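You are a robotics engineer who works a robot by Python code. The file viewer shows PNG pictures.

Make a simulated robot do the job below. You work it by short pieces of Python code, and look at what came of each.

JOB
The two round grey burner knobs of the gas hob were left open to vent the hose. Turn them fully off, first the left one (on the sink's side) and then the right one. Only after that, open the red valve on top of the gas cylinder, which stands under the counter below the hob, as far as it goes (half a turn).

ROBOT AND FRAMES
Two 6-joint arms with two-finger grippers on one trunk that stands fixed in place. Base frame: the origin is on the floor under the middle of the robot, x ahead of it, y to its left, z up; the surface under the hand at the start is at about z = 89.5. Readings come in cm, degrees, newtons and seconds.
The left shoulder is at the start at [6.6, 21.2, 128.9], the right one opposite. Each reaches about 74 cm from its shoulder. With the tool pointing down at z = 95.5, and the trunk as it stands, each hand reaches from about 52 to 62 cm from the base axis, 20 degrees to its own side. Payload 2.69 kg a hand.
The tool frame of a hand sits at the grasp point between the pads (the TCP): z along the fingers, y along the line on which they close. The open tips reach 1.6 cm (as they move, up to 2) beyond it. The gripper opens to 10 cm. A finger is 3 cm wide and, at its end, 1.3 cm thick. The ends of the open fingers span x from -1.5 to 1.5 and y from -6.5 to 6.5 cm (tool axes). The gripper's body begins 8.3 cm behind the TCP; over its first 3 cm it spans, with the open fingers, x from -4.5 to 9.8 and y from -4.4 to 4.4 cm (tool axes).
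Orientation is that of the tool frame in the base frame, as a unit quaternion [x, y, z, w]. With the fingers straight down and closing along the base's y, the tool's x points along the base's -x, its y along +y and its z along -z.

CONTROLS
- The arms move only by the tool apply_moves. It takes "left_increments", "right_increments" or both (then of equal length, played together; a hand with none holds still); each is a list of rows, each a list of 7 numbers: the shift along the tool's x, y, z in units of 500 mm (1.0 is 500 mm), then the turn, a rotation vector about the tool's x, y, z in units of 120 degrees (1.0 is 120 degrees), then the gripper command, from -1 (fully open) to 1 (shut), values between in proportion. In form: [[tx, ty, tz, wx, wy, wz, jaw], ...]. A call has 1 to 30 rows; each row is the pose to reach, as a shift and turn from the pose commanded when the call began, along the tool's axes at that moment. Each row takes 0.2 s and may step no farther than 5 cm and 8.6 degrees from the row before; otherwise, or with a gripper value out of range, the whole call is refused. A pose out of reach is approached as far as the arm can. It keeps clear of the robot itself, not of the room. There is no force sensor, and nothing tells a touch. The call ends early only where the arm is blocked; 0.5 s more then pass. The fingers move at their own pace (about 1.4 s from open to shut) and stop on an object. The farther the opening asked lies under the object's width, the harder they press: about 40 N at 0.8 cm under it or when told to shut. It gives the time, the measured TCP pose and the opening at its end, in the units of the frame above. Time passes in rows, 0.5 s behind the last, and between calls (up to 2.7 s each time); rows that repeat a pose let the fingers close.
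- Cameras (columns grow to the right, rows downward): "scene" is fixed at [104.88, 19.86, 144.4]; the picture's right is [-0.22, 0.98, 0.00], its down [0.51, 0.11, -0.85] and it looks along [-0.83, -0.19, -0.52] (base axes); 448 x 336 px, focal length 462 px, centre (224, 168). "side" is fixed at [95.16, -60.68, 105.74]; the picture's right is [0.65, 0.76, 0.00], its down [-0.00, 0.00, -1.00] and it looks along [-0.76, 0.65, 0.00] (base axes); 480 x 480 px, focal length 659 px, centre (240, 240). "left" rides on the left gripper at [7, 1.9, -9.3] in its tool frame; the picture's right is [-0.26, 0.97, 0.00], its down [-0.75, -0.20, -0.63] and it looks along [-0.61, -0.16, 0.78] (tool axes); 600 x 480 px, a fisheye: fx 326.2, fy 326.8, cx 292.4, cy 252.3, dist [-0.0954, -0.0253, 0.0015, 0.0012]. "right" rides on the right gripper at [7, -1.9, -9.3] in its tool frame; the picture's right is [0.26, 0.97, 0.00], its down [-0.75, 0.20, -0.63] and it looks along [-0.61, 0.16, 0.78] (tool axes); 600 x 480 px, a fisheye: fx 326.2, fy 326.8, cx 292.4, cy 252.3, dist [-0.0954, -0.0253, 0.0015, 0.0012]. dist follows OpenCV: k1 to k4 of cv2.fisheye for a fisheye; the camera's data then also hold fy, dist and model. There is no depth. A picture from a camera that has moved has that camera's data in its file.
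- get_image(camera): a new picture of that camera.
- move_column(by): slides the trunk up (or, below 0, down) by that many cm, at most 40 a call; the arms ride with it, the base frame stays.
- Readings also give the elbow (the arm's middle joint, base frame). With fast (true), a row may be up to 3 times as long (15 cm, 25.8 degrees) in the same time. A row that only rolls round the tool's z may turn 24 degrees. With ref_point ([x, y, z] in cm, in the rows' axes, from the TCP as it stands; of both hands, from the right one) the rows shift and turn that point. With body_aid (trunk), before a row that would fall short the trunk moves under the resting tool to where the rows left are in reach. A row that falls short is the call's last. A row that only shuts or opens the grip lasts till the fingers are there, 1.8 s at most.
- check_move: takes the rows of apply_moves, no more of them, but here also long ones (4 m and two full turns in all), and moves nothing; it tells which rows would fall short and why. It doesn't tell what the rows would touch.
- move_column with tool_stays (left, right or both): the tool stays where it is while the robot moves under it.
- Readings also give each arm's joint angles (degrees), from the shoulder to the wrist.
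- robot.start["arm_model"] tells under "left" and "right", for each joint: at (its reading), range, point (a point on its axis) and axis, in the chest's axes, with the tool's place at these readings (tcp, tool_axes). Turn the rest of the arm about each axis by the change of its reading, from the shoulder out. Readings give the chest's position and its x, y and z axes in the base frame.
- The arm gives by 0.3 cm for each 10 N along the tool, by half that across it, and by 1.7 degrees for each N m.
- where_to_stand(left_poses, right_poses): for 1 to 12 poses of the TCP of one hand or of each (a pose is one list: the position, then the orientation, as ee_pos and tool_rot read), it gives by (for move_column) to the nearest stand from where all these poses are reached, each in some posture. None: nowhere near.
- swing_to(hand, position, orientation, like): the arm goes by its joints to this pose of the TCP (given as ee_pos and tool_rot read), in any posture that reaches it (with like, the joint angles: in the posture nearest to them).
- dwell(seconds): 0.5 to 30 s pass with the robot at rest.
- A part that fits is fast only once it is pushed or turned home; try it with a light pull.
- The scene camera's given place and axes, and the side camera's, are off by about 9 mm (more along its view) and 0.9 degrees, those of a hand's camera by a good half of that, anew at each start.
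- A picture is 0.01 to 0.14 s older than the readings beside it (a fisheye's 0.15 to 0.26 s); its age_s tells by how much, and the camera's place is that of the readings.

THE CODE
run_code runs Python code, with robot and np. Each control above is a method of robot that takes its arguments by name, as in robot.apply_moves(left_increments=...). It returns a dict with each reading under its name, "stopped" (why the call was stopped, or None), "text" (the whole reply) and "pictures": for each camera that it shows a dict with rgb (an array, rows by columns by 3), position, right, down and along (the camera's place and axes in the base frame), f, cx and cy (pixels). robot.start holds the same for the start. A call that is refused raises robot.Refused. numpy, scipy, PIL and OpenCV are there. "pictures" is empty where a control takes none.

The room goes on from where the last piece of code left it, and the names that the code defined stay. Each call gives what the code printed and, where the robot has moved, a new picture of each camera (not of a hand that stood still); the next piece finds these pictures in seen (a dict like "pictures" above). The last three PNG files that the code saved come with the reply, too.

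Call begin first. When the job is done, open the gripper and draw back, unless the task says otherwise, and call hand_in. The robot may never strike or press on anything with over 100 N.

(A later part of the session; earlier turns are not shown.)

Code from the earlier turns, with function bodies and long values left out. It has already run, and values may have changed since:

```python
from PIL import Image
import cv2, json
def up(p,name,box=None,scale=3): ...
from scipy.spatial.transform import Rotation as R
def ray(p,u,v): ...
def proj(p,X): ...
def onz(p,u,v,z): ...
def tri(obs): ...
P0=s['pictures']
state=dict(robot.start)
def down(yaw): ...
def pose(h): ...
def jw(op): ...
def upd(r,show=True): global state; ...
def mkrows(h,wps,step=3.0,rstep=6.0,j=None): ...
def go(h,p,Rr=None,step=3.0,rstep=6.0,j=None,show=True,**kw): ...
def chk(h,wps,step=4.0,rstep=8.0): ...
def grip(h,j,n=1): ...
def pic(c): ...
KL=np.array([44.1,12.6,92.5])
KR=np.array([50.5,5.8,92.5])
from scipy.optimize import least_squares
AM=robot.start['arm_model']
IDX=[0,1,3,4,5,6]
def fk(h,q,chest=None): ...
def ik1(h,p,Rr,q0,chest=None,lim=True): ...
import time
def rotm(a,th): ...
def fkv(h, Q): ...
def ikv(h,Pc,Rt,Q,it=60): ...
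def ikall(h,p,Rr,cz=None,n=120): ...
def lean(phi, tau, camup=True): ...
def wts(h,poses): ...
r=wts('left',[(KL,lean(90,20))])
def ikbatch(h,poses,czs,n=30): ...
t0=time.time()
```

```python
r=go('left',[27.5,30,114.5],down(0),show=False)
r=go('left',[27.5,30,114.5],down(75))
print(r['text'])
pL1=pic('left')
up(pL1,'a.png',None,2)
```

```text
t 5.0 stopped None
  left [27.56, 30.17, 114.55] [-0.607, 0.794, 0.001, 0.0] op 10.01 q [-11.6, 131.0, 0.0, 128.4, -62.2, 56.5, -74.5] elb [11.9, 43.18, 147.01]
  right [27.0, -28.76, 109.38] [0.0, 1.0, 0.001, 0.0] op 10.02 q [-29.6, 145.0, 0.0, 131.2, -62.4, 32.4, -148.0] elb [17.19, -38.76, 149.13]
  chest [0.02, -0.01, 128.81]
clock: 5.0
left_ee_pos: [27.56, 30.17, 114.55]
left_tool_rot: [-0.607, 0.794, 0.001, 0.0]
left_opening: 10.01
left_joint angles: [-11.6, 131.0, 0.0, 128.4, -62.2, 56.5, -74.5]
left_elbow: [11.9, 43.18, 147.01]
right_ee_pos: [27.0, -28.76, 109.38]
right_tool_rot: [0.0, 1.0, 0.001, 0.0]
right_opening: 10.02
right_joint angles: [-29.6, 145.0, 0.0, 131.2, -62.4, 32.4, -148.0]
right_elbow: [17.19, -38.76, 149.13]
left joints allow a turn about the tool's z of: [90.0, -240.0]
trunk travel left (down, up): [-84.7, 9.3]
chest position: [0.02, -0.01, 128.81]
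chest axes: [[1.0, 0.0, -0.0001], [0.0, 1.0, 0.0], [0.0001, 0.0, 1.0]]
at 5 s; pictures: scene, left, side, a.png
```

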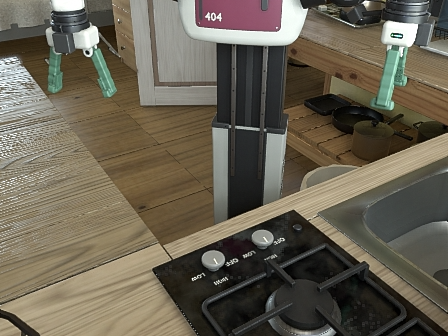

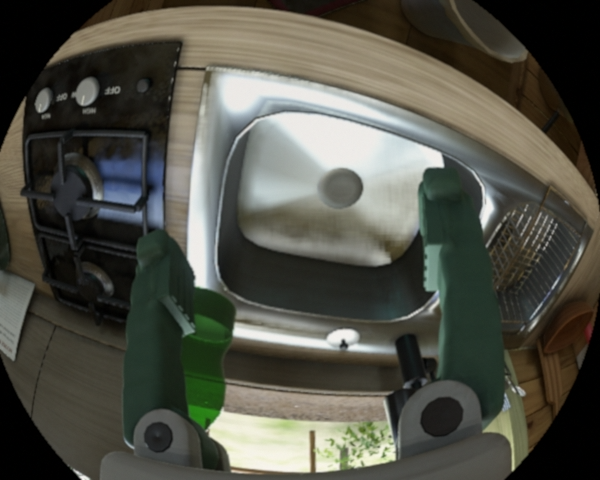

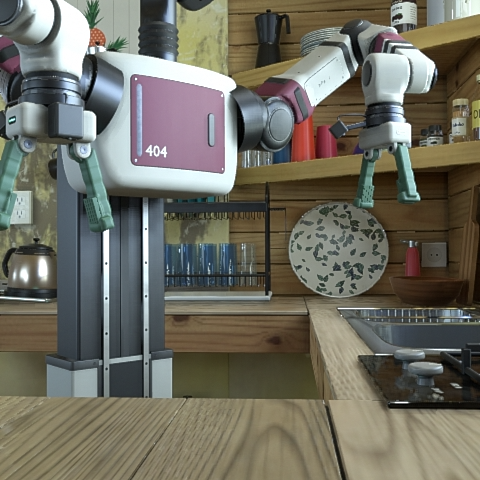

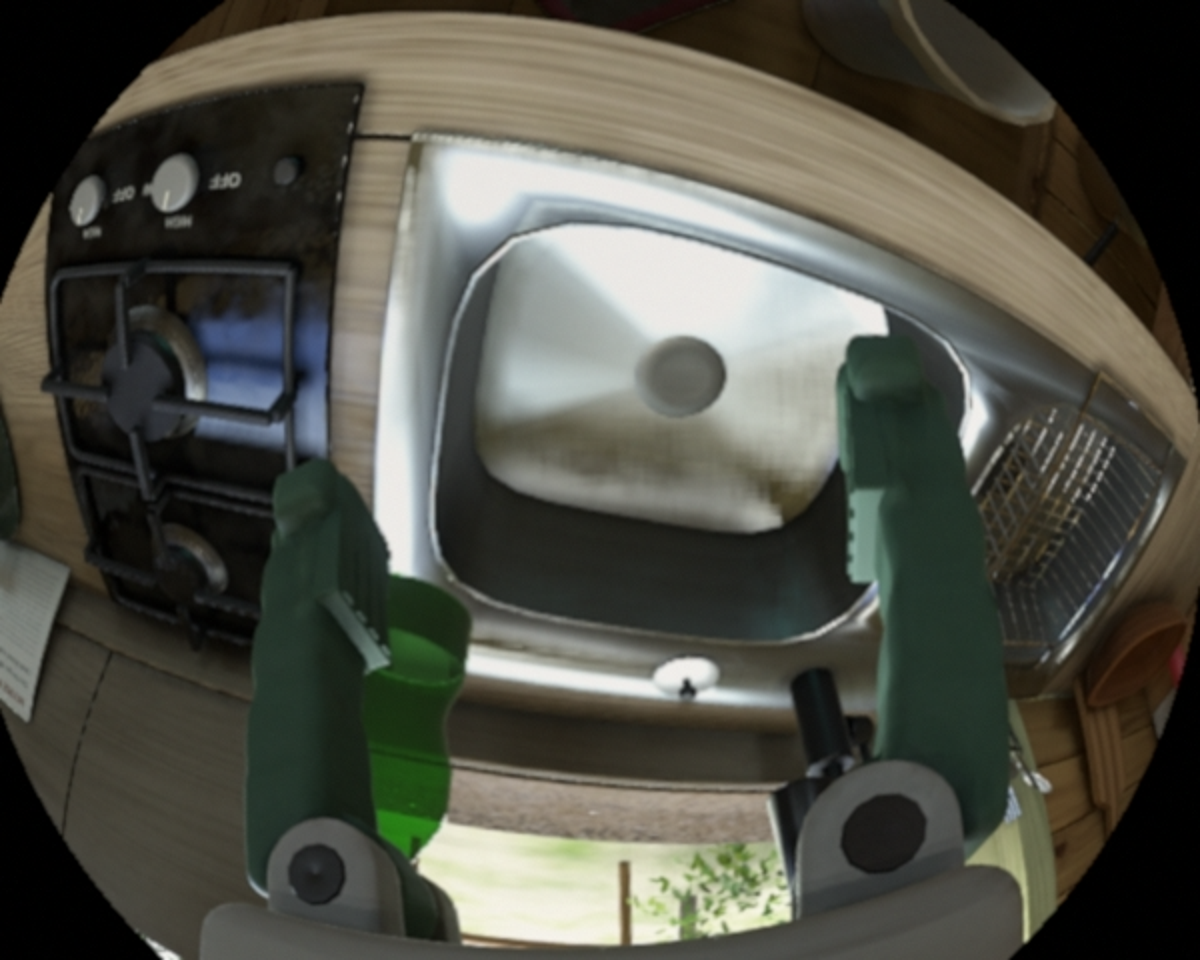

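```python
print('tap base',onz(pL1,405,340,90),'bottle',onz(pL1,208,300,90),'plug',onz(pL1,343,338,90))
print('KL',onz(pL1,86.5,91.5,92.5),'KR',onz(pL1,42.5,100,92.5))
Rt=down(75)*R.from_euler('y',-30,degrees=True)
print(Rt.as_matrix())
pt=np.array([28.5,36,119])
r=chk('left',[(pt,Rt)])
```

```text
tap base [29.71 77.15 90.  ] bottle [54.02 49.28 90.  ] plug [39.62 69.18 90.  ]
KL [45.29 13.07 92.5 ] KR [52.45  6.37 92.5 ]
[[-0.22 -0.97  0.13]
 [-0.84  0.26  0.48]
 [-0.5  -0.   -0.87]]
left hand would fall short: row 4 (row 4: joint 2 at its end (1 is at the shoulder); short by 0.8 cm and 4.0 degrees; the last pose is in reach with the trunk moved by -5.0 cm; with body_aid the robot looks for a place from which the rows are in reach)
at 5 s; pictures: scene, side
```

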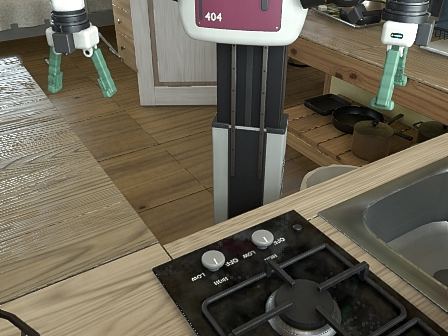

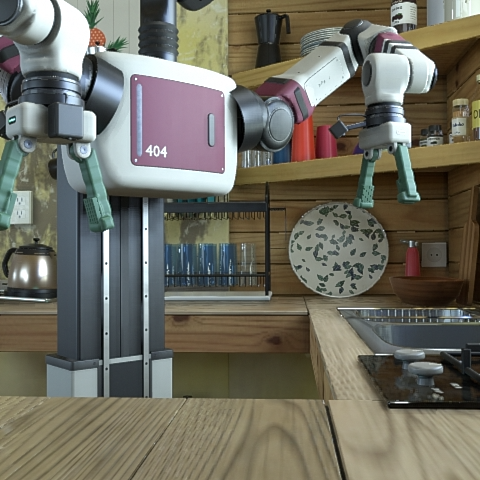

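```python
p0,R0=pose('left')
wr=p0-R0.apply([0,0,20.5])
Rt=down(75)*R.from_euler('y',-30,degrees=True)
pt=wr+Rt.apply([0,0,20.5])+[0,1,0]
print(pt)
r=chk('left',[(pt,Rt)])
if 'short' not in r['text']:
    go('left',pt,Rt)
    pL2=pic('left');up(pL2,'a.png',None,2)
```

```text
[ 30.24  41.04 117.3 ]
every row is in reach
t 6.5 stopped None
  left [30.26, 40.96, 117.1] [-0.588, 0.767, 0.157, 0.203] op 10.01 q [-8.8, 134.3, 0.0, 125.5, -87.5, 68.5, -64.1] elb [11.65, 42.1, 148.41]
  right [27.0, -28.72, 109.39] [0.0, 1.0, 0.001, 0.0] op 10.02 q [-29.6, 145.0, 0.0, 131.2, -62.4, 32.4, -148.0] elb [17.19, -38.76, 149.13]
  chest [0.02, 0.04, 128.81]
at 6 s; pictures: scene, left, side, a.png
```

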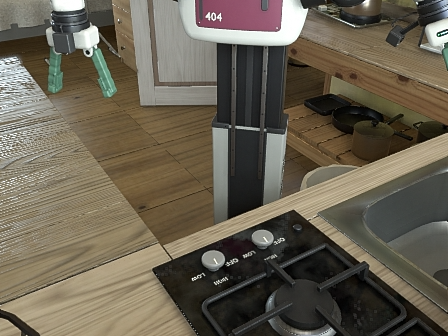

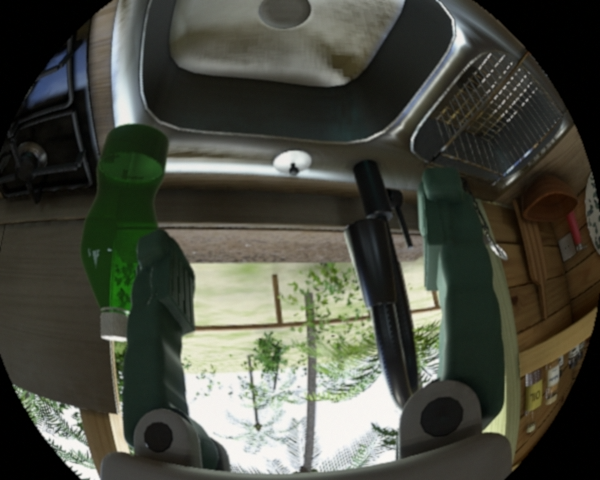

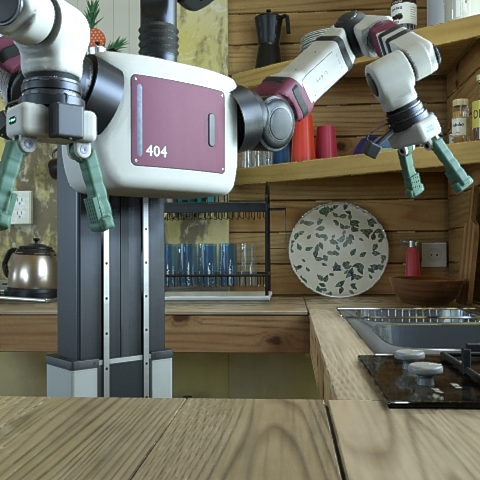

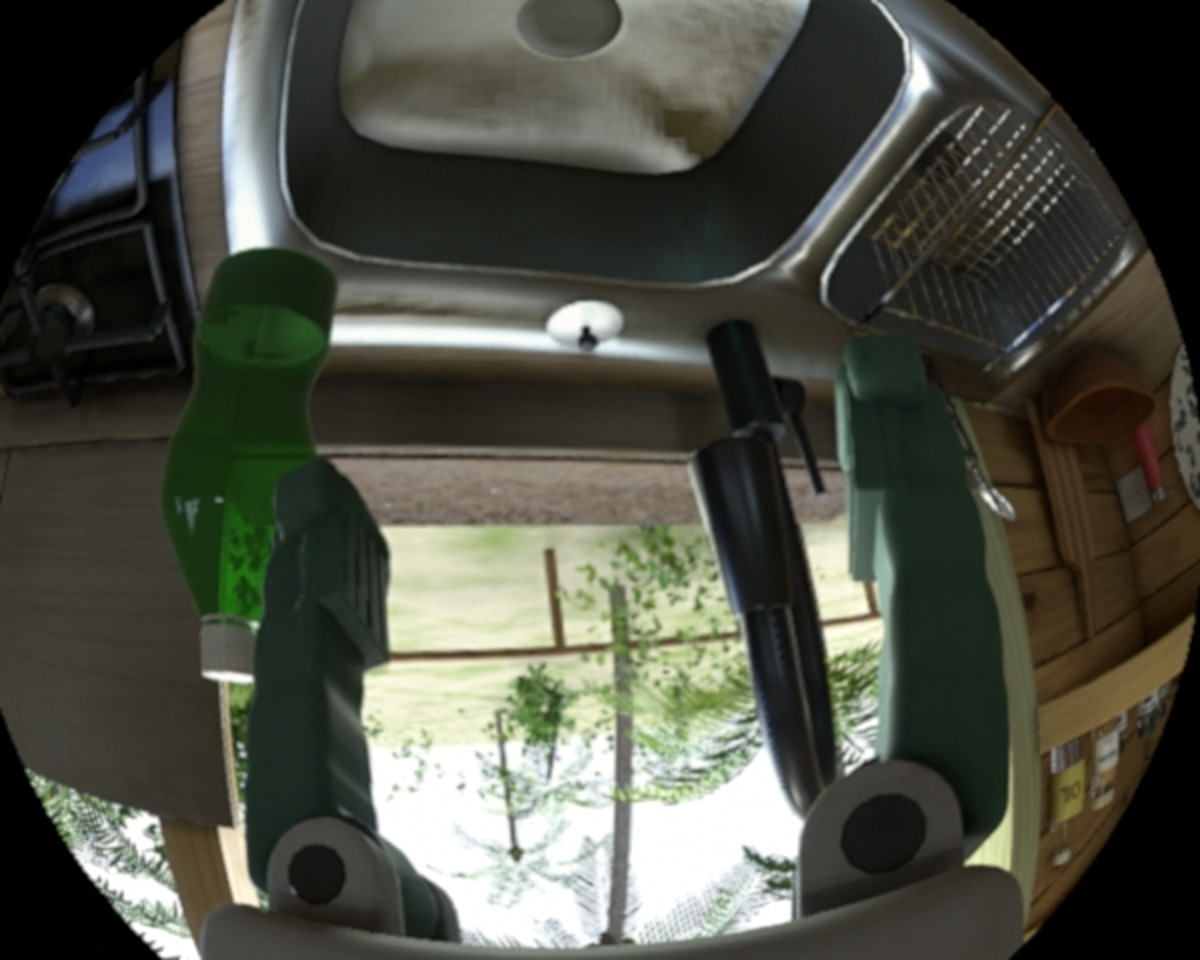

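```python
print('spout',tri([(pL1,385,396),(pL2,345,229)]))
print('tap base',tri([(pL1,405,336),(pL2,365,161)]))
print('bottle cap',tri([(P0['left'],512,405),(pL2,115,325)]),tri([(P0['right'],546,340),(pL2,137,125)]))
o,d=ray(pL2,113,340);print([o+d*t for t in(30,35,40,45)])
o,d=ray(pL2,405,405);print([o+d*t for t in(30,35,40,45)])
# candidate postures
for cz in (129,138):
  for tgt in ([42,22,108],[40,20,106],[38,28,112]):
    for phi,tau in ((90,25),(120,25)):
      for cu in (True,False):
        o=ikall('left',tgt,lean(phi,tau,cu),cz,60)
        print(cz,tgt,phi,tau,cu,[np.round(q[IDX]).astype(int).tolist() for q in o])
```

```text
spout (array([ 27.56,  39.36, 117.49]), [0.49, 0.49])
tap base (array([30.  , 74.29, 91.21]), [0.81, 0.81])
bottle cap (array([ 49.45,  45.2 , 116.99]), [0.07, 0.07]) (array([53.16, 46.86, 90.54]), [0.25, 0.25])
[array([ 51.44,  46.1 , 117.96]), array([ 55.73,  48.58, 117.33]), array([ 60.02,  51.07, 116.7 ]), array([ 64.31,  53.56, 116.08])]
[array([ 30.38,  60.41, 126.52]), array([ 31.16,  65.29, 127.32]), array([ 31.94,  70.16, 128.12]), array([ 32.72,  75.03, 128.91])]
129 [42, 22, 108] 90 25 True [[32, 41, 95, -107, 115, -62]]
129 [42, 22, 108] 90 25 False [[32, 41, 95, -107, 115, 118]]
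129 [42, 22, 108] 120 25 True [[27, 45, 108, -110, 105, -29]]
129 [42, 22, 108] 120 25 False [[27, 45, 108, -110, 105, 151]]
129 [40, 20, 106] 90 25 True [[28, 38, 101, -109, 114, -59]]
129 [40, 20, 106] 90 25 False [[28, 38, 101, -109, 114, 121]]
129 [40, 20, 106] 120 25 True [[23, 41, 114, -114, 106, -27]]
129 [40, 20, 106] 120 25 False [[23, 41, 114, -114, 106, 153]]
129 [38, 28, 112] 90 25 True [[26, 60, 99, -89, 109, -63], [-43, 146, 108, 0, 42, -122], [23, 67, 127, 103, -101, 144]]
129 [38, 28, 112] 90 25 False [[26, 60, 99, -89, 109, 117], [23, 67, 127, 103, -101, -36], [-43, 146, 108, 0, 42, 58]]
129 [38, 28, 112] 120 25 True [[18, 69, 110, -89, 92, -31], [-36, 136, 117, -18, 26, -81]]
129 [38, 28, 112] 120 25 False [[18, 69, 110, -89, 92, 149], [14, 76, 138, 94, -84, -5], [-36, 136, 117, -18, 26, 99]]
138 [42, 22, 108] 90 25 True [[23, 35, 90, -117, 107, -74]]
138 [42, 22, 108] 90 25 False [[23, 35, 90, -117, 107, 106]]
138 [42, 22, 108] 120 25 True [[16, 37, 103, -121, 97, -42]]
138 [42, 22, 108] 120 25 False [[16, 37, 103, -121, 97, 138]]
138 [40, 20, 106] 90 25 True [[18, 31, 95, -121, 106, -73]]
138 [40, 20, 106] 90 25 False [[18, 31, 95, -121, 106, 107]]
138 [40, 20, 106] 120 25 True [[12, 33, 107, -126, 97, -41]]
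138 [40, 20, 106] 120 25 False [[12, 33, 107, -126, 97, 139]]
138 [38, 28, 112] 90 25 True [[16, 52, 96, -100, 103, -73], [14, 50, 124, 84, -106, 134]]
138 [38, 28, 112] 90 25 False [[16, 52, 96, -100, 103, 107], [14, 50, 124, 84, -106, -46]]
138 [38, 28, 112] 120 25 True [[9, 58, 107, -102, 88, -40], [6, 51, 135, 72, -96, 164]]
138 [38, 28, 112] 120 25 False [[9, 58, 107, -102, 88, 140], [6, 51, 135, 72, -96, -16]]
at 6 s; pictures: none, as the robot has not moved
```

```python
def simswing(h,q0,q1,cz,n=11):
    for a in np.linspace(0,1,n):
        q=np.array(q0)*(1-a)+np.array(q1)*a
        t,Rt,pts=fk(h,q,[0,0,cz])
        print(round(a,1),'tcp',t.round(0),'z',Rt.apply([0,0,1]).round(2),'cam',(t+Rt.apply([8,0,-9])).round(0),'elb',pts[3].round(0),'wr',pts[5].round(0))
tgt=[40,20,112];Rg=lean(120,25)
o=ikall('left',tgt,Rg,138,60);print(o)
simswing('left',state['left_joint angles'],o[0],138)
```

```text
[array([  18.59,   38.22,    0.  ,  112.24, -118.07,  103.41,  -31.23])]
0.0 tcp [ 30.  41. 126.] z [ 0.13  0.48 -0.87] cam [ 27.  30. 130.] elb [ 11.  42. 158.] wr [ 28.  31. 144.]
0.1 tcp [ 31.  41. 125.] z [ 0.16  0.41 -0.9 ] cam [ 28.  30. 130.] elb [ 10.  45. 154.] wr [ 28.  33. 143.]
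0.2 tcp [ 32.  41. 123.] z [ 0.19  0.34 -0.92] cam [ 30.  30. 129.] elb [ 10.  47. 150.] wr [ 28.  34. 142.]
0.3 tcp [ 33.  40. 122.] z [ 0.21  0.26 -0.94] cam [ 31.  30. 128.] elb [ 10.  49. 146.] wr [ 28.  35. 141.]
0.4 tcp [ 34.  39. 120.] z [ 0.23  0.18 -0.96] cam [ 33.  30. 127.] elb [ 10.  50. 141.] wr [ 29.  35. 139.]
0.5 tcp [ 35.  37. 118.] z [ 0.25  0.09 -0.96] cam [ 34.  29. 126.] elb [ 11.  50. 136.] wr [ 30.  36. 138.]
0.6 tcp [ 36.  35. 116.] z [ 0.26  0.   -0.97] cam [ 36.  27. 125.] elb [ 12.  49. 132.] wr [ 31.  35. 136.]
0.7 tcp [ 37.  32. 114.] z [ 0.26 -0.09 -0.96] cam [ 37.  26. 125.] elb [ 13.  47. 128.] wr [ 32.  34. 134.]
0.8 tcp [ 38.  29. 113.] z [ 0.26 -0.18 -0.95] cam [ 39.  23. 124.] elb [ 15.  45. 124.] wr [ 33.  32. 133.]
0.9 tcp [ 39.  25. 112.] z [ 0.24 -0.28 -0.93] cam [ 40.  20. 124.] elb [ 17.  42. 120.] wr [ 34.  30. 131.]
1.0 tcp [ 40.  20. 112.] z [ 0.21 -0.37 -0.91] cam [ 42.  17. 124.] elb [ 19.  38. 118.] wr [ 36.  28. 131.]
at 6 s; pictures: none, as the robot has not moved
```

```python
upd(robot.move_column(by=9.0))
def swing(h,p,Rr,like):
    return upd(robot.swing_to(hand=h,position=[float(x) for x in p],orientation=[float(x) for x in Rr.as_quat()],like=[float(x) for x in like]))
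r=swing('left',tgt,Rg,o[0]);print(r['text'])
```

```text
t 8.1 stopped None
  left [30.29, 40.89, 126.17] [-0.588, 0.767, 0.158, 0.204] op 10.01 q [-9.0, 134.4, 0.0, 125.6, -87.5, 68.3, -64.0] elb [11.54, 41.98, 157.22]
  right [27.09, -28.65, 118.37] [0.0, 1.0, 0.001, 0.0] op 10.02 q [-29.7, 145.1, 0.0, 131.2, -62.4, 32.2, -148.1] elb [16.84, -38.8, 158.1]
  chest [0.14, 0.01, 138.02]
t 11.4 stopped None
  left [40.03, 19.91, 112.01] [0.846, -0.488, 0.187, 0.108] op 10.01 q [19.0, 37.9, 0.0, 112.4, -118.3, 104.0, -30.9] elb [19.09, 38.33, 117.4]
  right [27.06, -28.67, 118.41] [0.0, 1.0, 0.001, 0.0] op 10.02 q [-29.5, 145.0, 0.0, 131.2, -62.3, 32.4, -148.1] elb [17.22, -38.86, 158.13]
  chest [0.11, -0.01, 137.98]
clock: 11.4
left_ee_pos: [40.03, 19.91, 112.01]
left_tool_rot: [0.846, -0.488, 0.187, 0.108]
left_opening: 10.01
left_joint angles: [19.0, 37.9, 0.0, 112.4, -118.3, 104.0, -30.9]
left_elbow: [19.09, 38.33, 117.4]
right_ee_pos: [27.06, -28.67, 118.41]
right_tool_rot: [0.0, 1.0, 0.001, 0.0]
right_opening: 10.02
right_joint angles: [-29.5, 145.0, 0.0, 131.2, -62.3, 32.4, -148.1]
right_elbow: [17.22, -38.86, 158.13]
trunk travel left (down, up): [-93.7, 0.3]
chest position: [0.11, -0.01, 137.98]
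chest axes: [[1.0, 0.0, -0.0001], [0.0, 1.0, 0.0002], [0.0001, -0.0002, 1.0]]
at 11 s; pictures: scene, right, left, side
```

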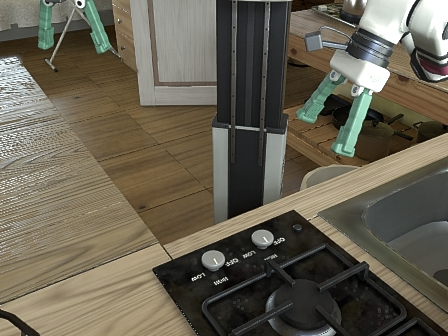

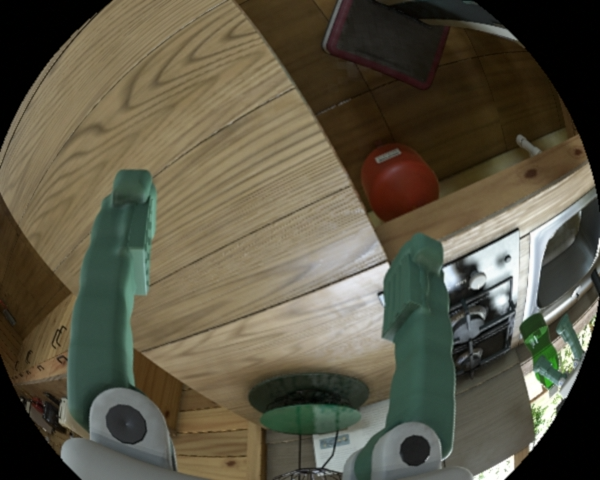

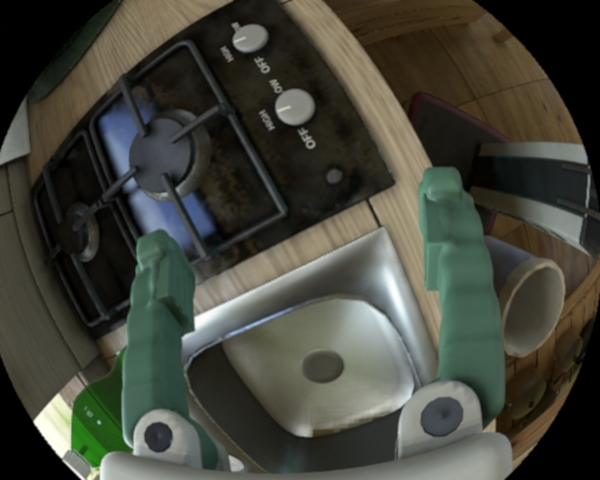

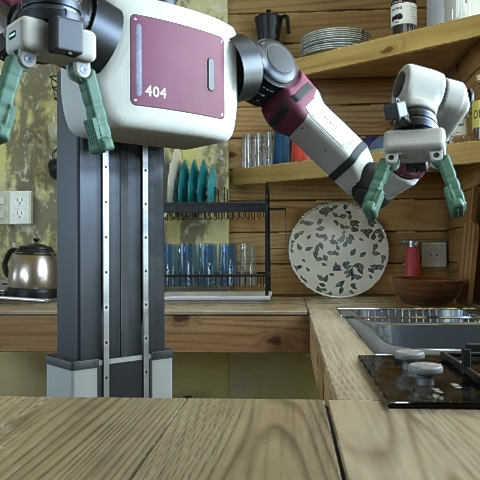

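```python
pL3=pic('left')
print('KL',tri([(pL1,86.5,91.5),(pL3,294.5,106.5),(P0['left'],207,272)]))
print('KR',tri([(pL1,42.5,100),(pL3,250.5,38)]))
KL=np.array([45.2,12.9,92.5]);KR=np.array([52,6.2,92.5])
for name,K in(('KL',KL),('KR',KR)):
  for tau in (15,20,25):
    phis=list(range(30,170,10))
    rows=mkrows('left',[(K+[0,0,.5],lean(ph,tau)) for ph in phis],step=1000,rstep=1000)
    r=robot.check_move(left_increments=rows)
    print(name,tau,r['text'][:330])
```

```text
KL (array([44.56, 12.57, 93.06]), [0.77, 0.66, 0.17])
KR (array([50.72,  6.52, 94.35]), [0.83, 0.83])
KL 15 left hand would fall short: row 13, 14 (row 13: joint 4 at its end (1 is at the shoulder); short by 0.2 cm and 10.0 degrees; no clear posture reaches the last pose from here; it does with the tool turned by [14.0, -5.0, 4.0] degrees about the base axes; with body_aid the robot looks for a place from which the rows are in reach)
KL 20 left hand would fall short: row 14 (row 14: joint 4 at its end (1 is at the shoulder); short by 0.3 cm and 11.0 degrees; the last pose is in reach with the trunk moved by -15.0 cm; with body_aid the robot looks for a place from which the rows are in reach)
KL 25 left hand would fall short: row 14 (row 14: joint 4 at its end (1 is at the shoulder); short by 0.3 cm and 6.0 degrees; the last pose is in reach with the trunk moved by -15.0 cm; with body_aid the robot looks for a place from which the rows are in reach)
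KR 15 left hand would fall short: row 1, 2, 3, 4, 5, 12, 13, 14 (row 1: joint 3 at its end (1 is at the shoulder); short by 3.1 cm and 10.0 degrees; no clear posture reaches the last pose from here; it does with the tool turned by [14.0, -5.0, 4.0] degrees about the base axes; with body_aid the robot looks for a place from which the r
KR 20 left hand would fall short: row 1, 2, 3, 4, 5, 12, 13, 14 (row 1: joint 3 at its end (1 is at the shoulder); short by 4.1 cm and 14.0 degrees; no clear posture reaches the last pose from here; it does with the tool turned by [-13.0, -7.0, -4.0] degrees about the base axes; with body_aid the robot looks for a place from which the
KR 25 left hand would fall short: row 1, 2, 3, 4, 5, 6, 13, 14 (row 1: joint 3 at its end (1 is at the shoulder); short by 5.2 cm and 17.0 degrees; no clear posture reaches the last pose from here; it does with the tool turned by [-13.0, -7.0, -4.0] degrees about the base axes; with body_aid the robot looks for a place from which the
at 11 s; pictures: scene, side
```

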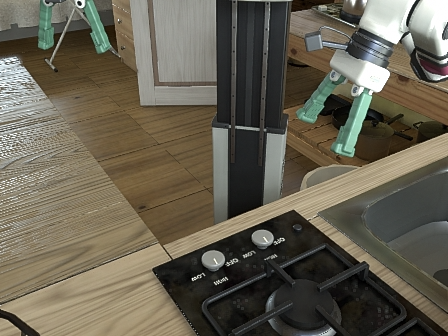

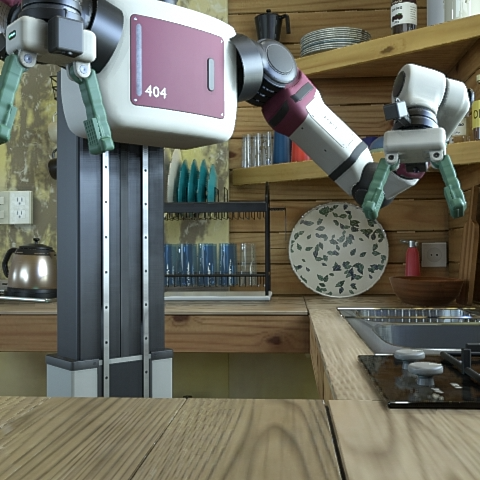

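```python
views=[]
def view(h='left'):
    robot.dwell(seconds=0.5)
    r=robot.get_image(camera=h);p=r['pictures'][h]
    p['tool']=pose(h);return p
pL3['tool']=pose('left')
plan=[(KL+[0,3,10],lean(130,15)),(KL+[0,1,8],lean(85,15)),(KL+[0,1,7],lean(45,15))]
chk('left',plan)
for p,Rr in plan:
    r=go('left',p,Rr)
    if 'out of reach' in r['text']: print(r['text']);break
    views.append(view())
for i,v in enumerate(views): up(v,'v%d.png'%i,None,2)
```

```text
every row is in reach
t 12.8 stopped None
  left [45.1, 16.08, 102.5] [0.898, -0.42, 0.118, 0.056] op 10.01 q [21.7, 15.8, 0.0, 96.1, -152.0, 105.1, -37.8] elb [20.82, 28.34, 113.51]
  right [27.06, -28.66, 118.41] [0.0, 1.0, 0.001, 0.0] op 10.02 q [-29.5, 145.0, 0.0, 131.2, -62.3, 32.5, -148.1] elb [17.22, -38.86, 158.13]
  chest [0.11, -0.0, 137.98]
t 15.3 stopped None
  left [45.23, 13.8, 100.54] [-0.67, 0.731, -0.087, -0.096] op 10.01 q [27.5, 13.1, 0.0, 80.9, -150.2, 106.5, -84.1] elb [23.75, 26.61, 114.45]
  right [27.08, -28.67, 118.4] [0.0, 1.0, 0.001, 0.0] op 10.02 q [-29.5, 145.0, 0.0, 131.2, -62.3, 32.5, -148.1] elb [17.22, -38.86, 158.13]
  chest [0.13, -0.02, 137.98]
t 17.6 stopped None
  left [45.33, 13.85, 99.32] [-0.381, 0.915, -0.05, -0.121] op 10.01 q [33.7, 11.4, 0.0, 68.7, -154.9, 110.4, -125.6] elb [26.05, 24.86, 115.89]
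  right [27.06, -28.66, 118.41] [0.0, 1.0, 0.001, 0.0] op 10.02 q [-29.5, 145.0, 0.0, 131.2, -62.3, 32.5, -148.1] elb [17.22, -38.86, 158.13]
  chest [0.11, -0.01, 137.98]
at 18 s; pictures: scene, left, side, v0.png, v1.png, v2.png
```

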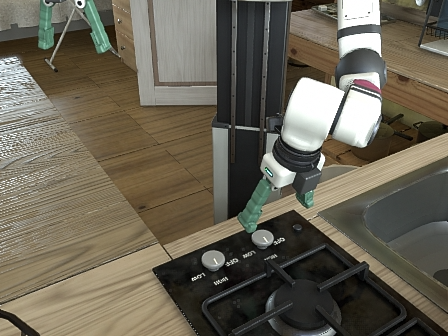

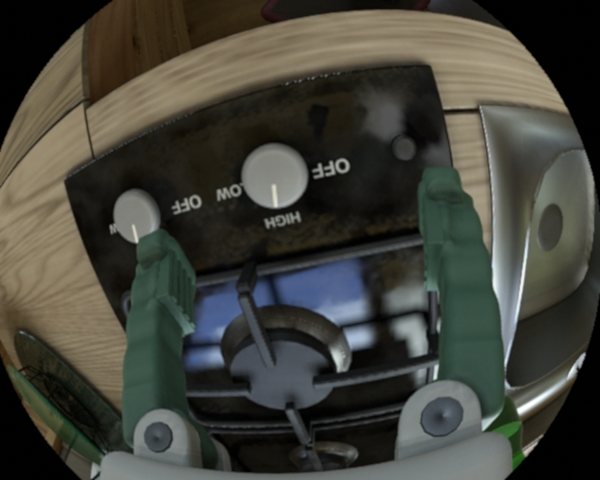

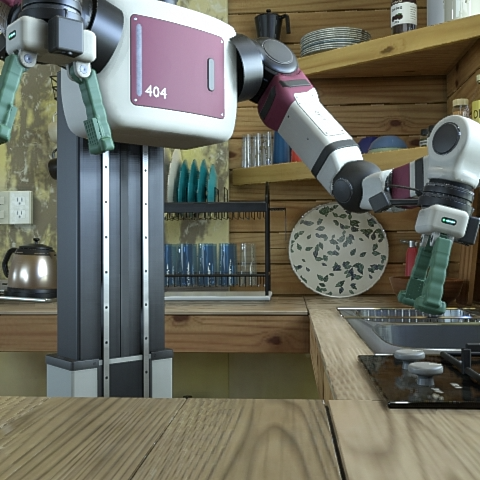

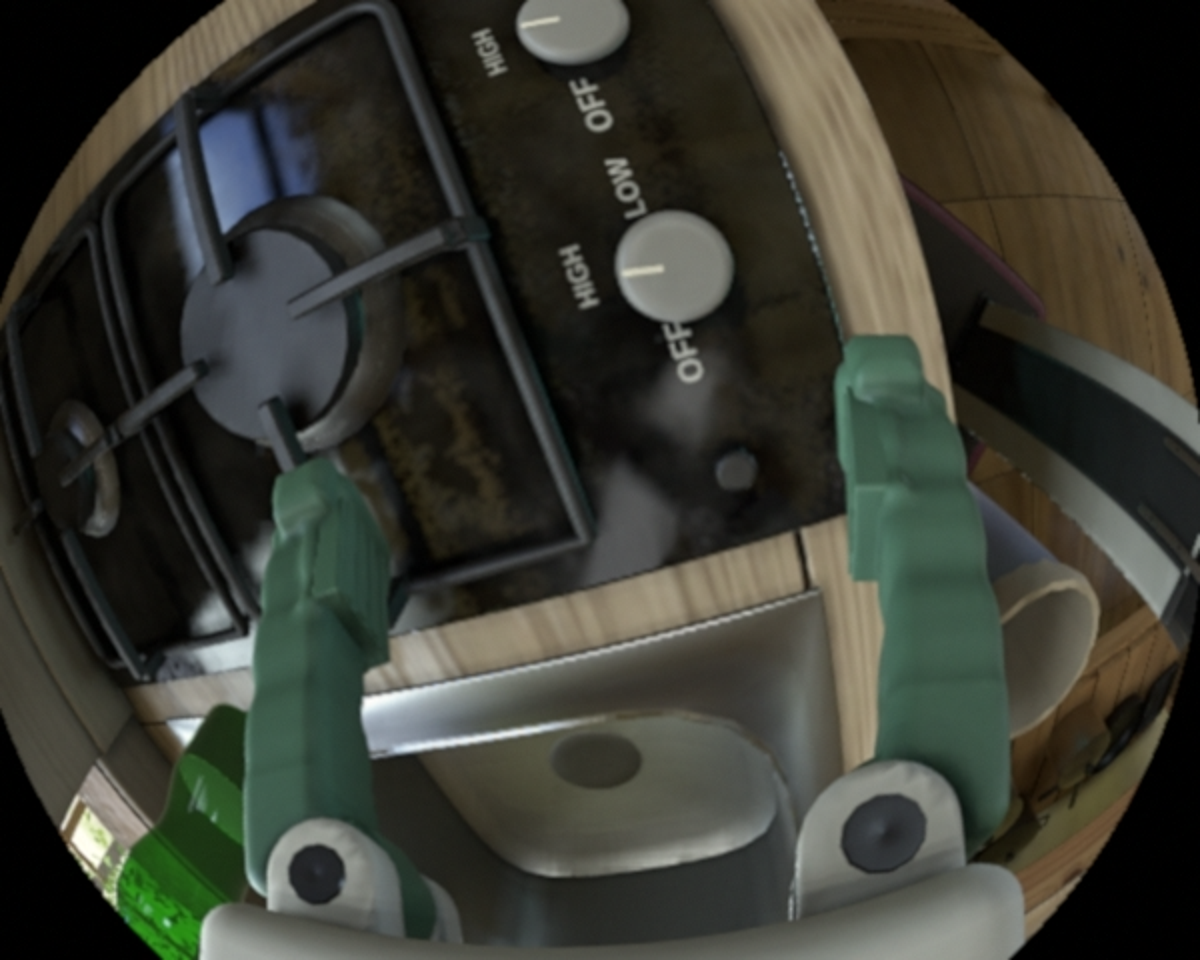

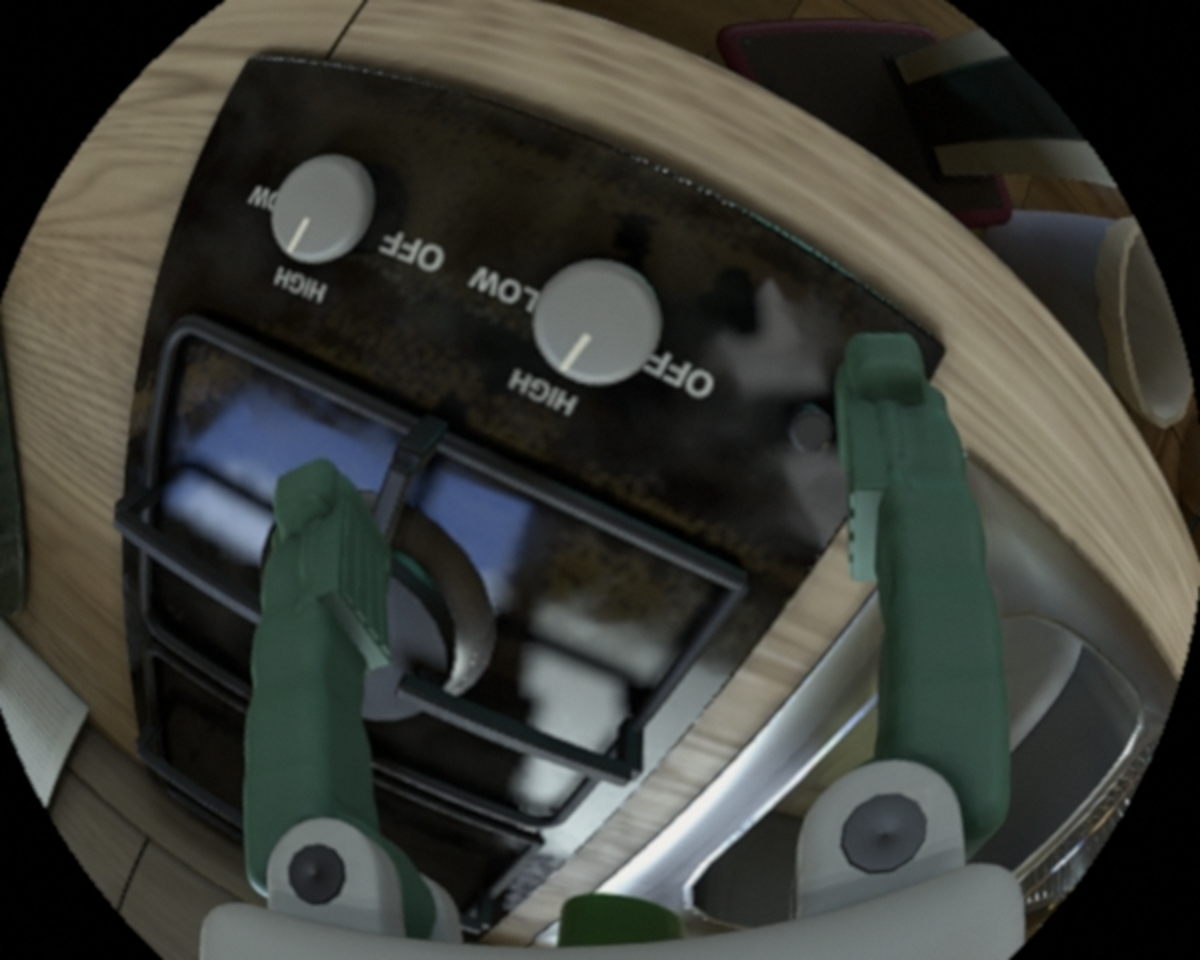

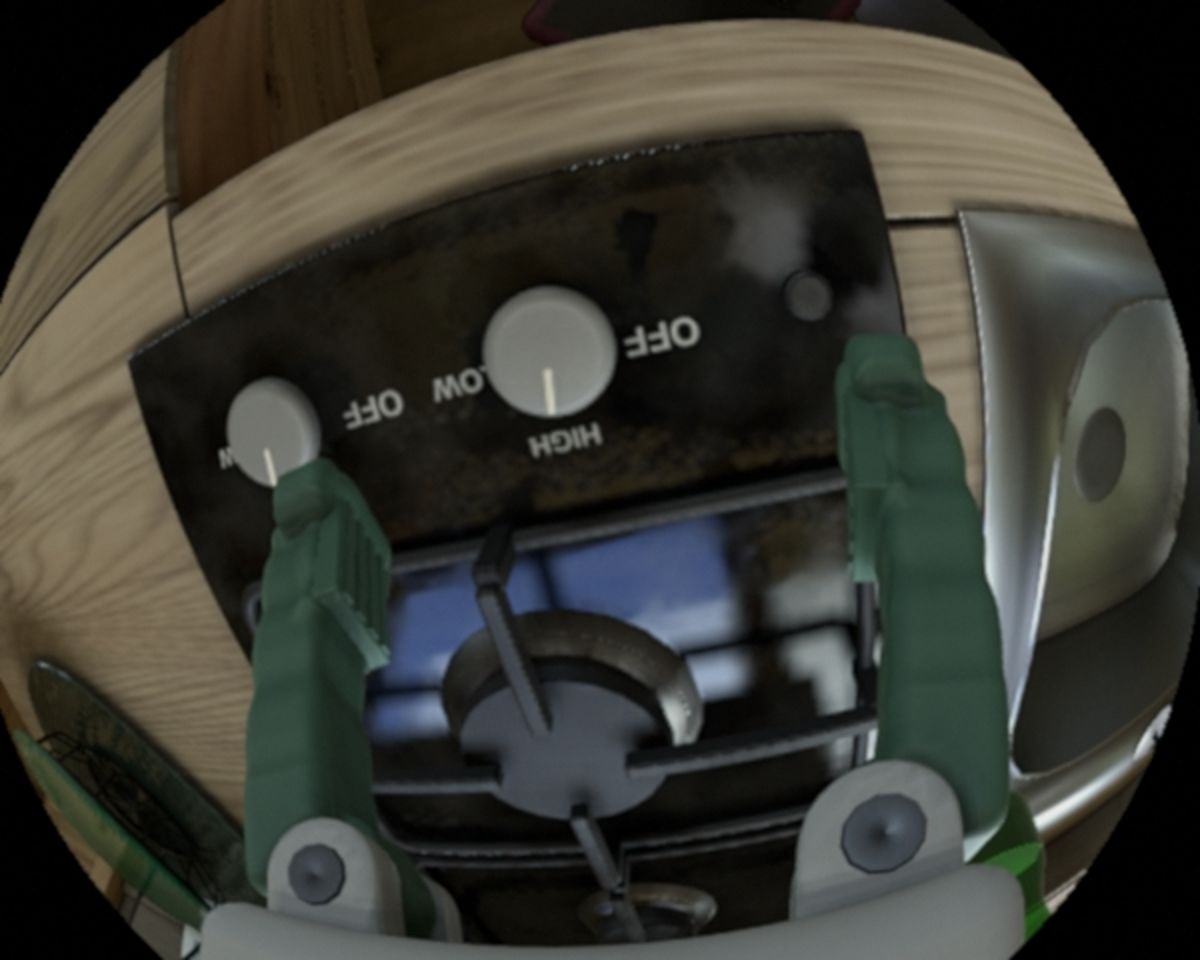

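```python
V={'v0':views[0],'v1':views[1],'v2':views[2],'L1':pL1,'L0':P0['left'],'L3':pL3}
obs={'A':{'v0':(663,269),'v1':(586,336),'v2':(548,369),'L1':(168,192)},
'B':{'v0':(622,273),'v1':(564,371),'v2':(551,415)},
'C':{'v0':(559,19),'v1':(305,219),'v2':(267,450)},
'D':{'v0':(521,25),'v1':(290,251),'v2':(274,486)},
'E':{'v0':(690,371),'v1':(699,384),'v2':(684,331),'L1':(235,180)},
'F':{'v0':(598,121),'v1':(430,258),'v2':(392,404)},
'G':{'v1':(252,57),'v2':(130,359)},
'H':{'v1':(944,351),'v2':(861,131),'L1':(363,84),'L0':(411,362),'L3':(790,368)},
'I':{'v0':(820,591),'v2':(960,211),'L1':(413,134),'L0':(483,336),'L3':(768,454)},
'J':{'v0':(735,471),'v1':(810,432),'v2':(808,297),'L1':(286,171),'L0':(461,448),'L3':(668,352)},
'K':{'v0':(799,530),'v2':(888,222),'L1':(356,136),'L0':(462,380),'L3':(734,400)},
'L':{'v1':(327,57),'v2':(188,317)},
'KL':{'v0':(675,266),'v1':(596,322),'v2':(550,351),'L1':(173,183),'L3':(589,213),'L0':(415,544)},
'KR':{'v1':(321,209),'v2':(272,432),'L3':(501,76),'L1':(85,200)},
'drain':{'v0':(596,761),'v2':(1101,454),'L1':(680,376),'L0':(850,173),'L3':(646,732)}}
def corr(p,c):
    M=np.c_[p['right'],p['down'],p['along']]
    q=dict(p);q['position']=np.asarray(p['position'])+M@c[:3]
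    M2=M@R.from_rotvec(np.radians(c[3:6])).as_matrix()
    q['right'],q['down'],q['along']=M2.T
    return q
def bundle(V,obs,sc=2.,c0=np.zeros(6),sig=(0.5,0.6)):
    names=list(obs)
    X0=[tri([(corr(V[k],c0),u/sc-.5,v/sc-.5) for k,(u,v) in obs[n].items()])[0] for n in names]
    def f(x):
        c=x[:6];X=x[6:].reshape(-1,3);Vc={k:corr(p,c) for k,p in V.items()};res=[]
        for n,Xi in zip(names,X):
            for k,(u,v) in obs[n].items(): res+=list((proj(Vc[k],Xi)-[u/sc-.5,v/sc-.5])/1.2)
        return np.r_[res,(c[:3]-c0[:3])/sig[0],(c[3:]-c0[3:])/sig[1]]
    r=least_squares(f,np.r_[c0,np.ravel(X0)],loss='soft_l1')
    cov=np.linalg.inv(r.jac.T@r.jac)
    print('cam',r.x[:6],'sd',np.sqrt(np.diag(cov))[:6],'rms px',1.2*np.sqrt(np.mean(r.fun[:-6]**2)))
    X=dict(zip(names,r.x[6:].reshape(-1,3)))
    for i,n in enumerate(names): print(n,X[n],np.sqrt(np.diag(cov))[6+3*i:9+3*i],'raw',X0[i])
    return r.x[:6],X
cL,X=bundle(V,obs)
for a,b in(('A','B'),('C','D'),('F','E'),('G','H')):
    d=X[b]-X[a];print(a,b,np.degrees(np.arctan2(d[1],d[0])),np.linalg.norm(d))
v=corr(views[2],cL)
print('diam',np.linalg.norm(onz(v,483/2,351/2,X['A'][2]-.3)-onz(v,617/2,351/2,X['A'][2]-.3)))
```

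```text
cam [ 0.02 -0.36 -0.76 -0.74 -0.61  1.04] sd [0.11 0.16 0.29 0.25 0.24 0.24] rms px 1.1659137404382067
A [45.19 11.94 92.85] [0.06 0.07 0.4 ] raw [45.35 12.47 92.79]
B [46.26 12.67 93.02] [0.09 0.07 0.44] raw [46.11 12.87 93.76]
C [52.09  4.67 93.09] [0.17 0.17 0.43] raw [51.85  5.45 93.52]
D [53.13  5.39 93.15] [0.2  0.17 0.45] raw [52.82  6.14 93.53]
E [42.47 15.05 90.56] [0.06 0.07 0.4 ] raw [42.6  15.41 90.35]
F [49.44  7.77 90.67] [0.13 0.12 0.47] raw [49.24  8.32 91.31]
G [53.11 -4.58 91.44] [0.61 0.81 1.06] raw [53.41 -3.8  91.28]
H [32.88 16.36 90.6 ] [0.11 0.08 0.35] raw [33.09 16.46 90.35]
I [32.57 20.99 90.35] [0.1  0.08 0.31] raw [32.71 21.01 90.14]
J [39.23 17.57 91.28] [0.07 0.08 0.34] raw [39.29 17.71 91.12]
K [35.11 18.84 90.3 ] [0.09 0.08 0.33] raw [35.25 18.93 90.08]
L [50.39 -2.22 90.63] [0.4  0.59 0.95] raw [50.63 -1.46 90.63]
KL [44.8  11.69 92.4 ] [0.06 0.07 0.33] raw [44.87 12.14 92.42]
KR [51.27  4.74 93.28] [0.35 0.25 0.68] raw [51.19  5.77 93.6 ]
drain [30.89 49.58 76.09] [0.21 0.44 0.69] raw [30.27 49.52 75.17]
A B 34.13761453932304 1.306020259023823
C D 34.54372174438413 1.2576303532776276
F E 133.756686881182 10.081251701514907
G H 134.0237815922754 29.12857213043
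diam 3.901868057986913
at 18 s; pictures: none, as the robot has not moved
```

```python
KL=np.array([44.85,11.72,92.75]);KR=np.array([51.75,4.5,92.8])
def gpose(K,phi,tau,up_=0.0):
    Rr=lean(phi,tau)
    return K+[0,0,-0.45+up_]-Rr.apply([0,0,0.9]),Rr
for tau in (10,12,15):
    phis=list(range(20,155,5))
    rows=mkrows('left',[gpose(KL,ph,tau) for ph in phis],step=1000,rstep=1000)
    r=robot.check_move(left_increments=rows)
    print(tau,r['text'][:230])
    o=ikbatch('left',[gpose(KL,ph,tau) for ph in (25,35,90,130,140)],[138]*5,60)
    print([[np.round(q[IDX]).astype(int).tolist() for q in oo if q[5]>0] for oo in o])
```

```text
10 left hand would fall short: row 1, 2, 3, 4, 5, 21, 22, 23, 24, 25, 26, 27 (row 1: joint 4 at its end (1 is at the shoulder); short by 2.3 cm and 9.0 degrees; no clear posture reaches the last pose from here; it does with the tool 
[[], [], [[24, 6, 72, -163, 94, -84]], [], []]
12 left hand would fall short: row 1, 2, 3, 23, 24, 25, 26, 27 (row 1: joint 4 at its end (1 is at the shoulder); short by 1.5 cm and 6.0 degrees; no clear posture reaches the last pose from here; it does with the tool turned by [13.
[[], [], [[24, 7, 71, -161, 93, -84]], [], []]
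15 left hand would fall short: row 25, 26, 27 (row 25: joint 4 at its end (1 is at the shoulder); short by 0.2 cm and 5.0 degrees; no clear posture reaches the last pose from here; it does with the tool turned by [-8.0, -13.0, 0.0] d
[[[37, 6, 50, -164, 99, -148]], [[35, 7, 53, -162, 98, -139]], [[24, 8, 70, -156, 92, -85]], [[17, 5, 82, -164, 88, -45]], []]
at 18 s; pictures: scene, side
```

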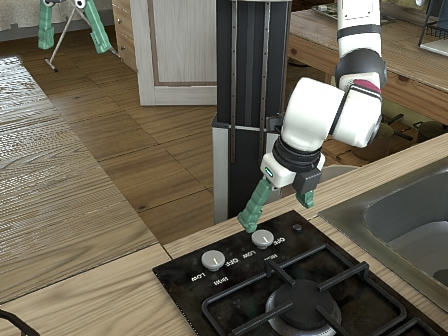

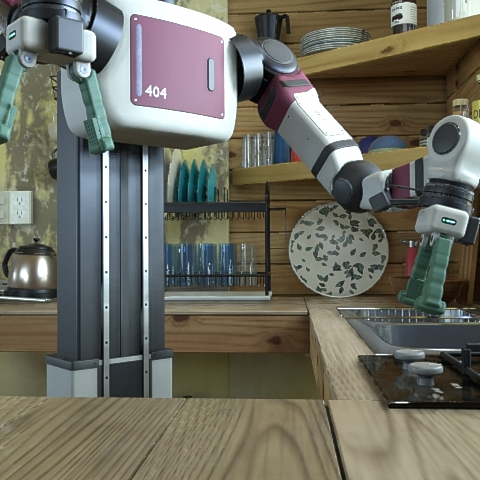

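```python
TAU=18
phis=list(range(20,155,5))
print(robot.check_move(left_increments=mkrows('left',[gpose(KL,ph,TAU) for ph in phis],step=1000,rstep=1000))['text'][:200])
p,Rr=gpose(KL,30,TAU,2.5)
r=go('left',p,Rr,step=1.5,rstep=4,j=jw(6.0))
views.append(view());v=corr(views[-1],cL)
def mark(p,pts,name,box=None,scale=2):
    im=np.ascontiguousarray(p['rgb']).astype('uint8')
    x0,y0=(box[:2] if box else (0,0))
    if box: im=im[box[1]:box[3],box[0]:box[2]]
    im=cv2.resize(im,None,fx=scale,fy=scale,interpolation=cv2.INTER_CUBIC)
    for X_ in pts:
        u=(proj(p,X_)+.5-[x0,y0])*scale
        cv2.circle(im,(int(round(u[0])),int(round(u[1]))),2,(255,0,0),-1)
    Image.fromarray(im).save(name)
def circ(C,r,n=24): return [np.array(C)+[r*np.cos(a),r*np.sin(a),0] for a in np.linspace(0,2*np.pi,n,endpoint=False)]
tp,tR=pose('left');op=state['left_opening']
fing=[tp+tR.apply([x,s_*op/2,z]) for x in(-1.5,1.5) for s_ in(-1,1) for z in(0,1.8)]
mark(v,circ(KL-[0,0,.3],1.95)+[KL,tp]+fing,'a.png',(120,80,500,400),3)
up(pic('side'),'b.png',(340,280,480,420),6)
```

```text
left hand would fall short: row 26, 27 (row 26: joint 4 at its end (1 is at the shoulder); short by 0.2 cm and 5.0 degrees; no clear posture reaches the last pose from here; it does with the tool turn
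t 19.6 stopped None
  left [44.96, 11.89, 95.75] [-0.255, 0.954, -0.042, -0.151] op 6.0 q [37.2, 7.6, 0.0, 54.4, -159.6, 104.6, -142.6] elb [27.56, 22.79, 116.68]
  right [27.05, -28.65, 118.42] [0.0, 1.0, 0.001, 0.0] op 10.02 q [-29.5, 145.0, 0.0, 131.2, -62.3, 32.5, -148.1] elb [17.22, -38.86, 158.13]
  chest [0.1, 0.01, 137.98]
at 20 s; pictures: scene, left, side, a.png, b.png
```

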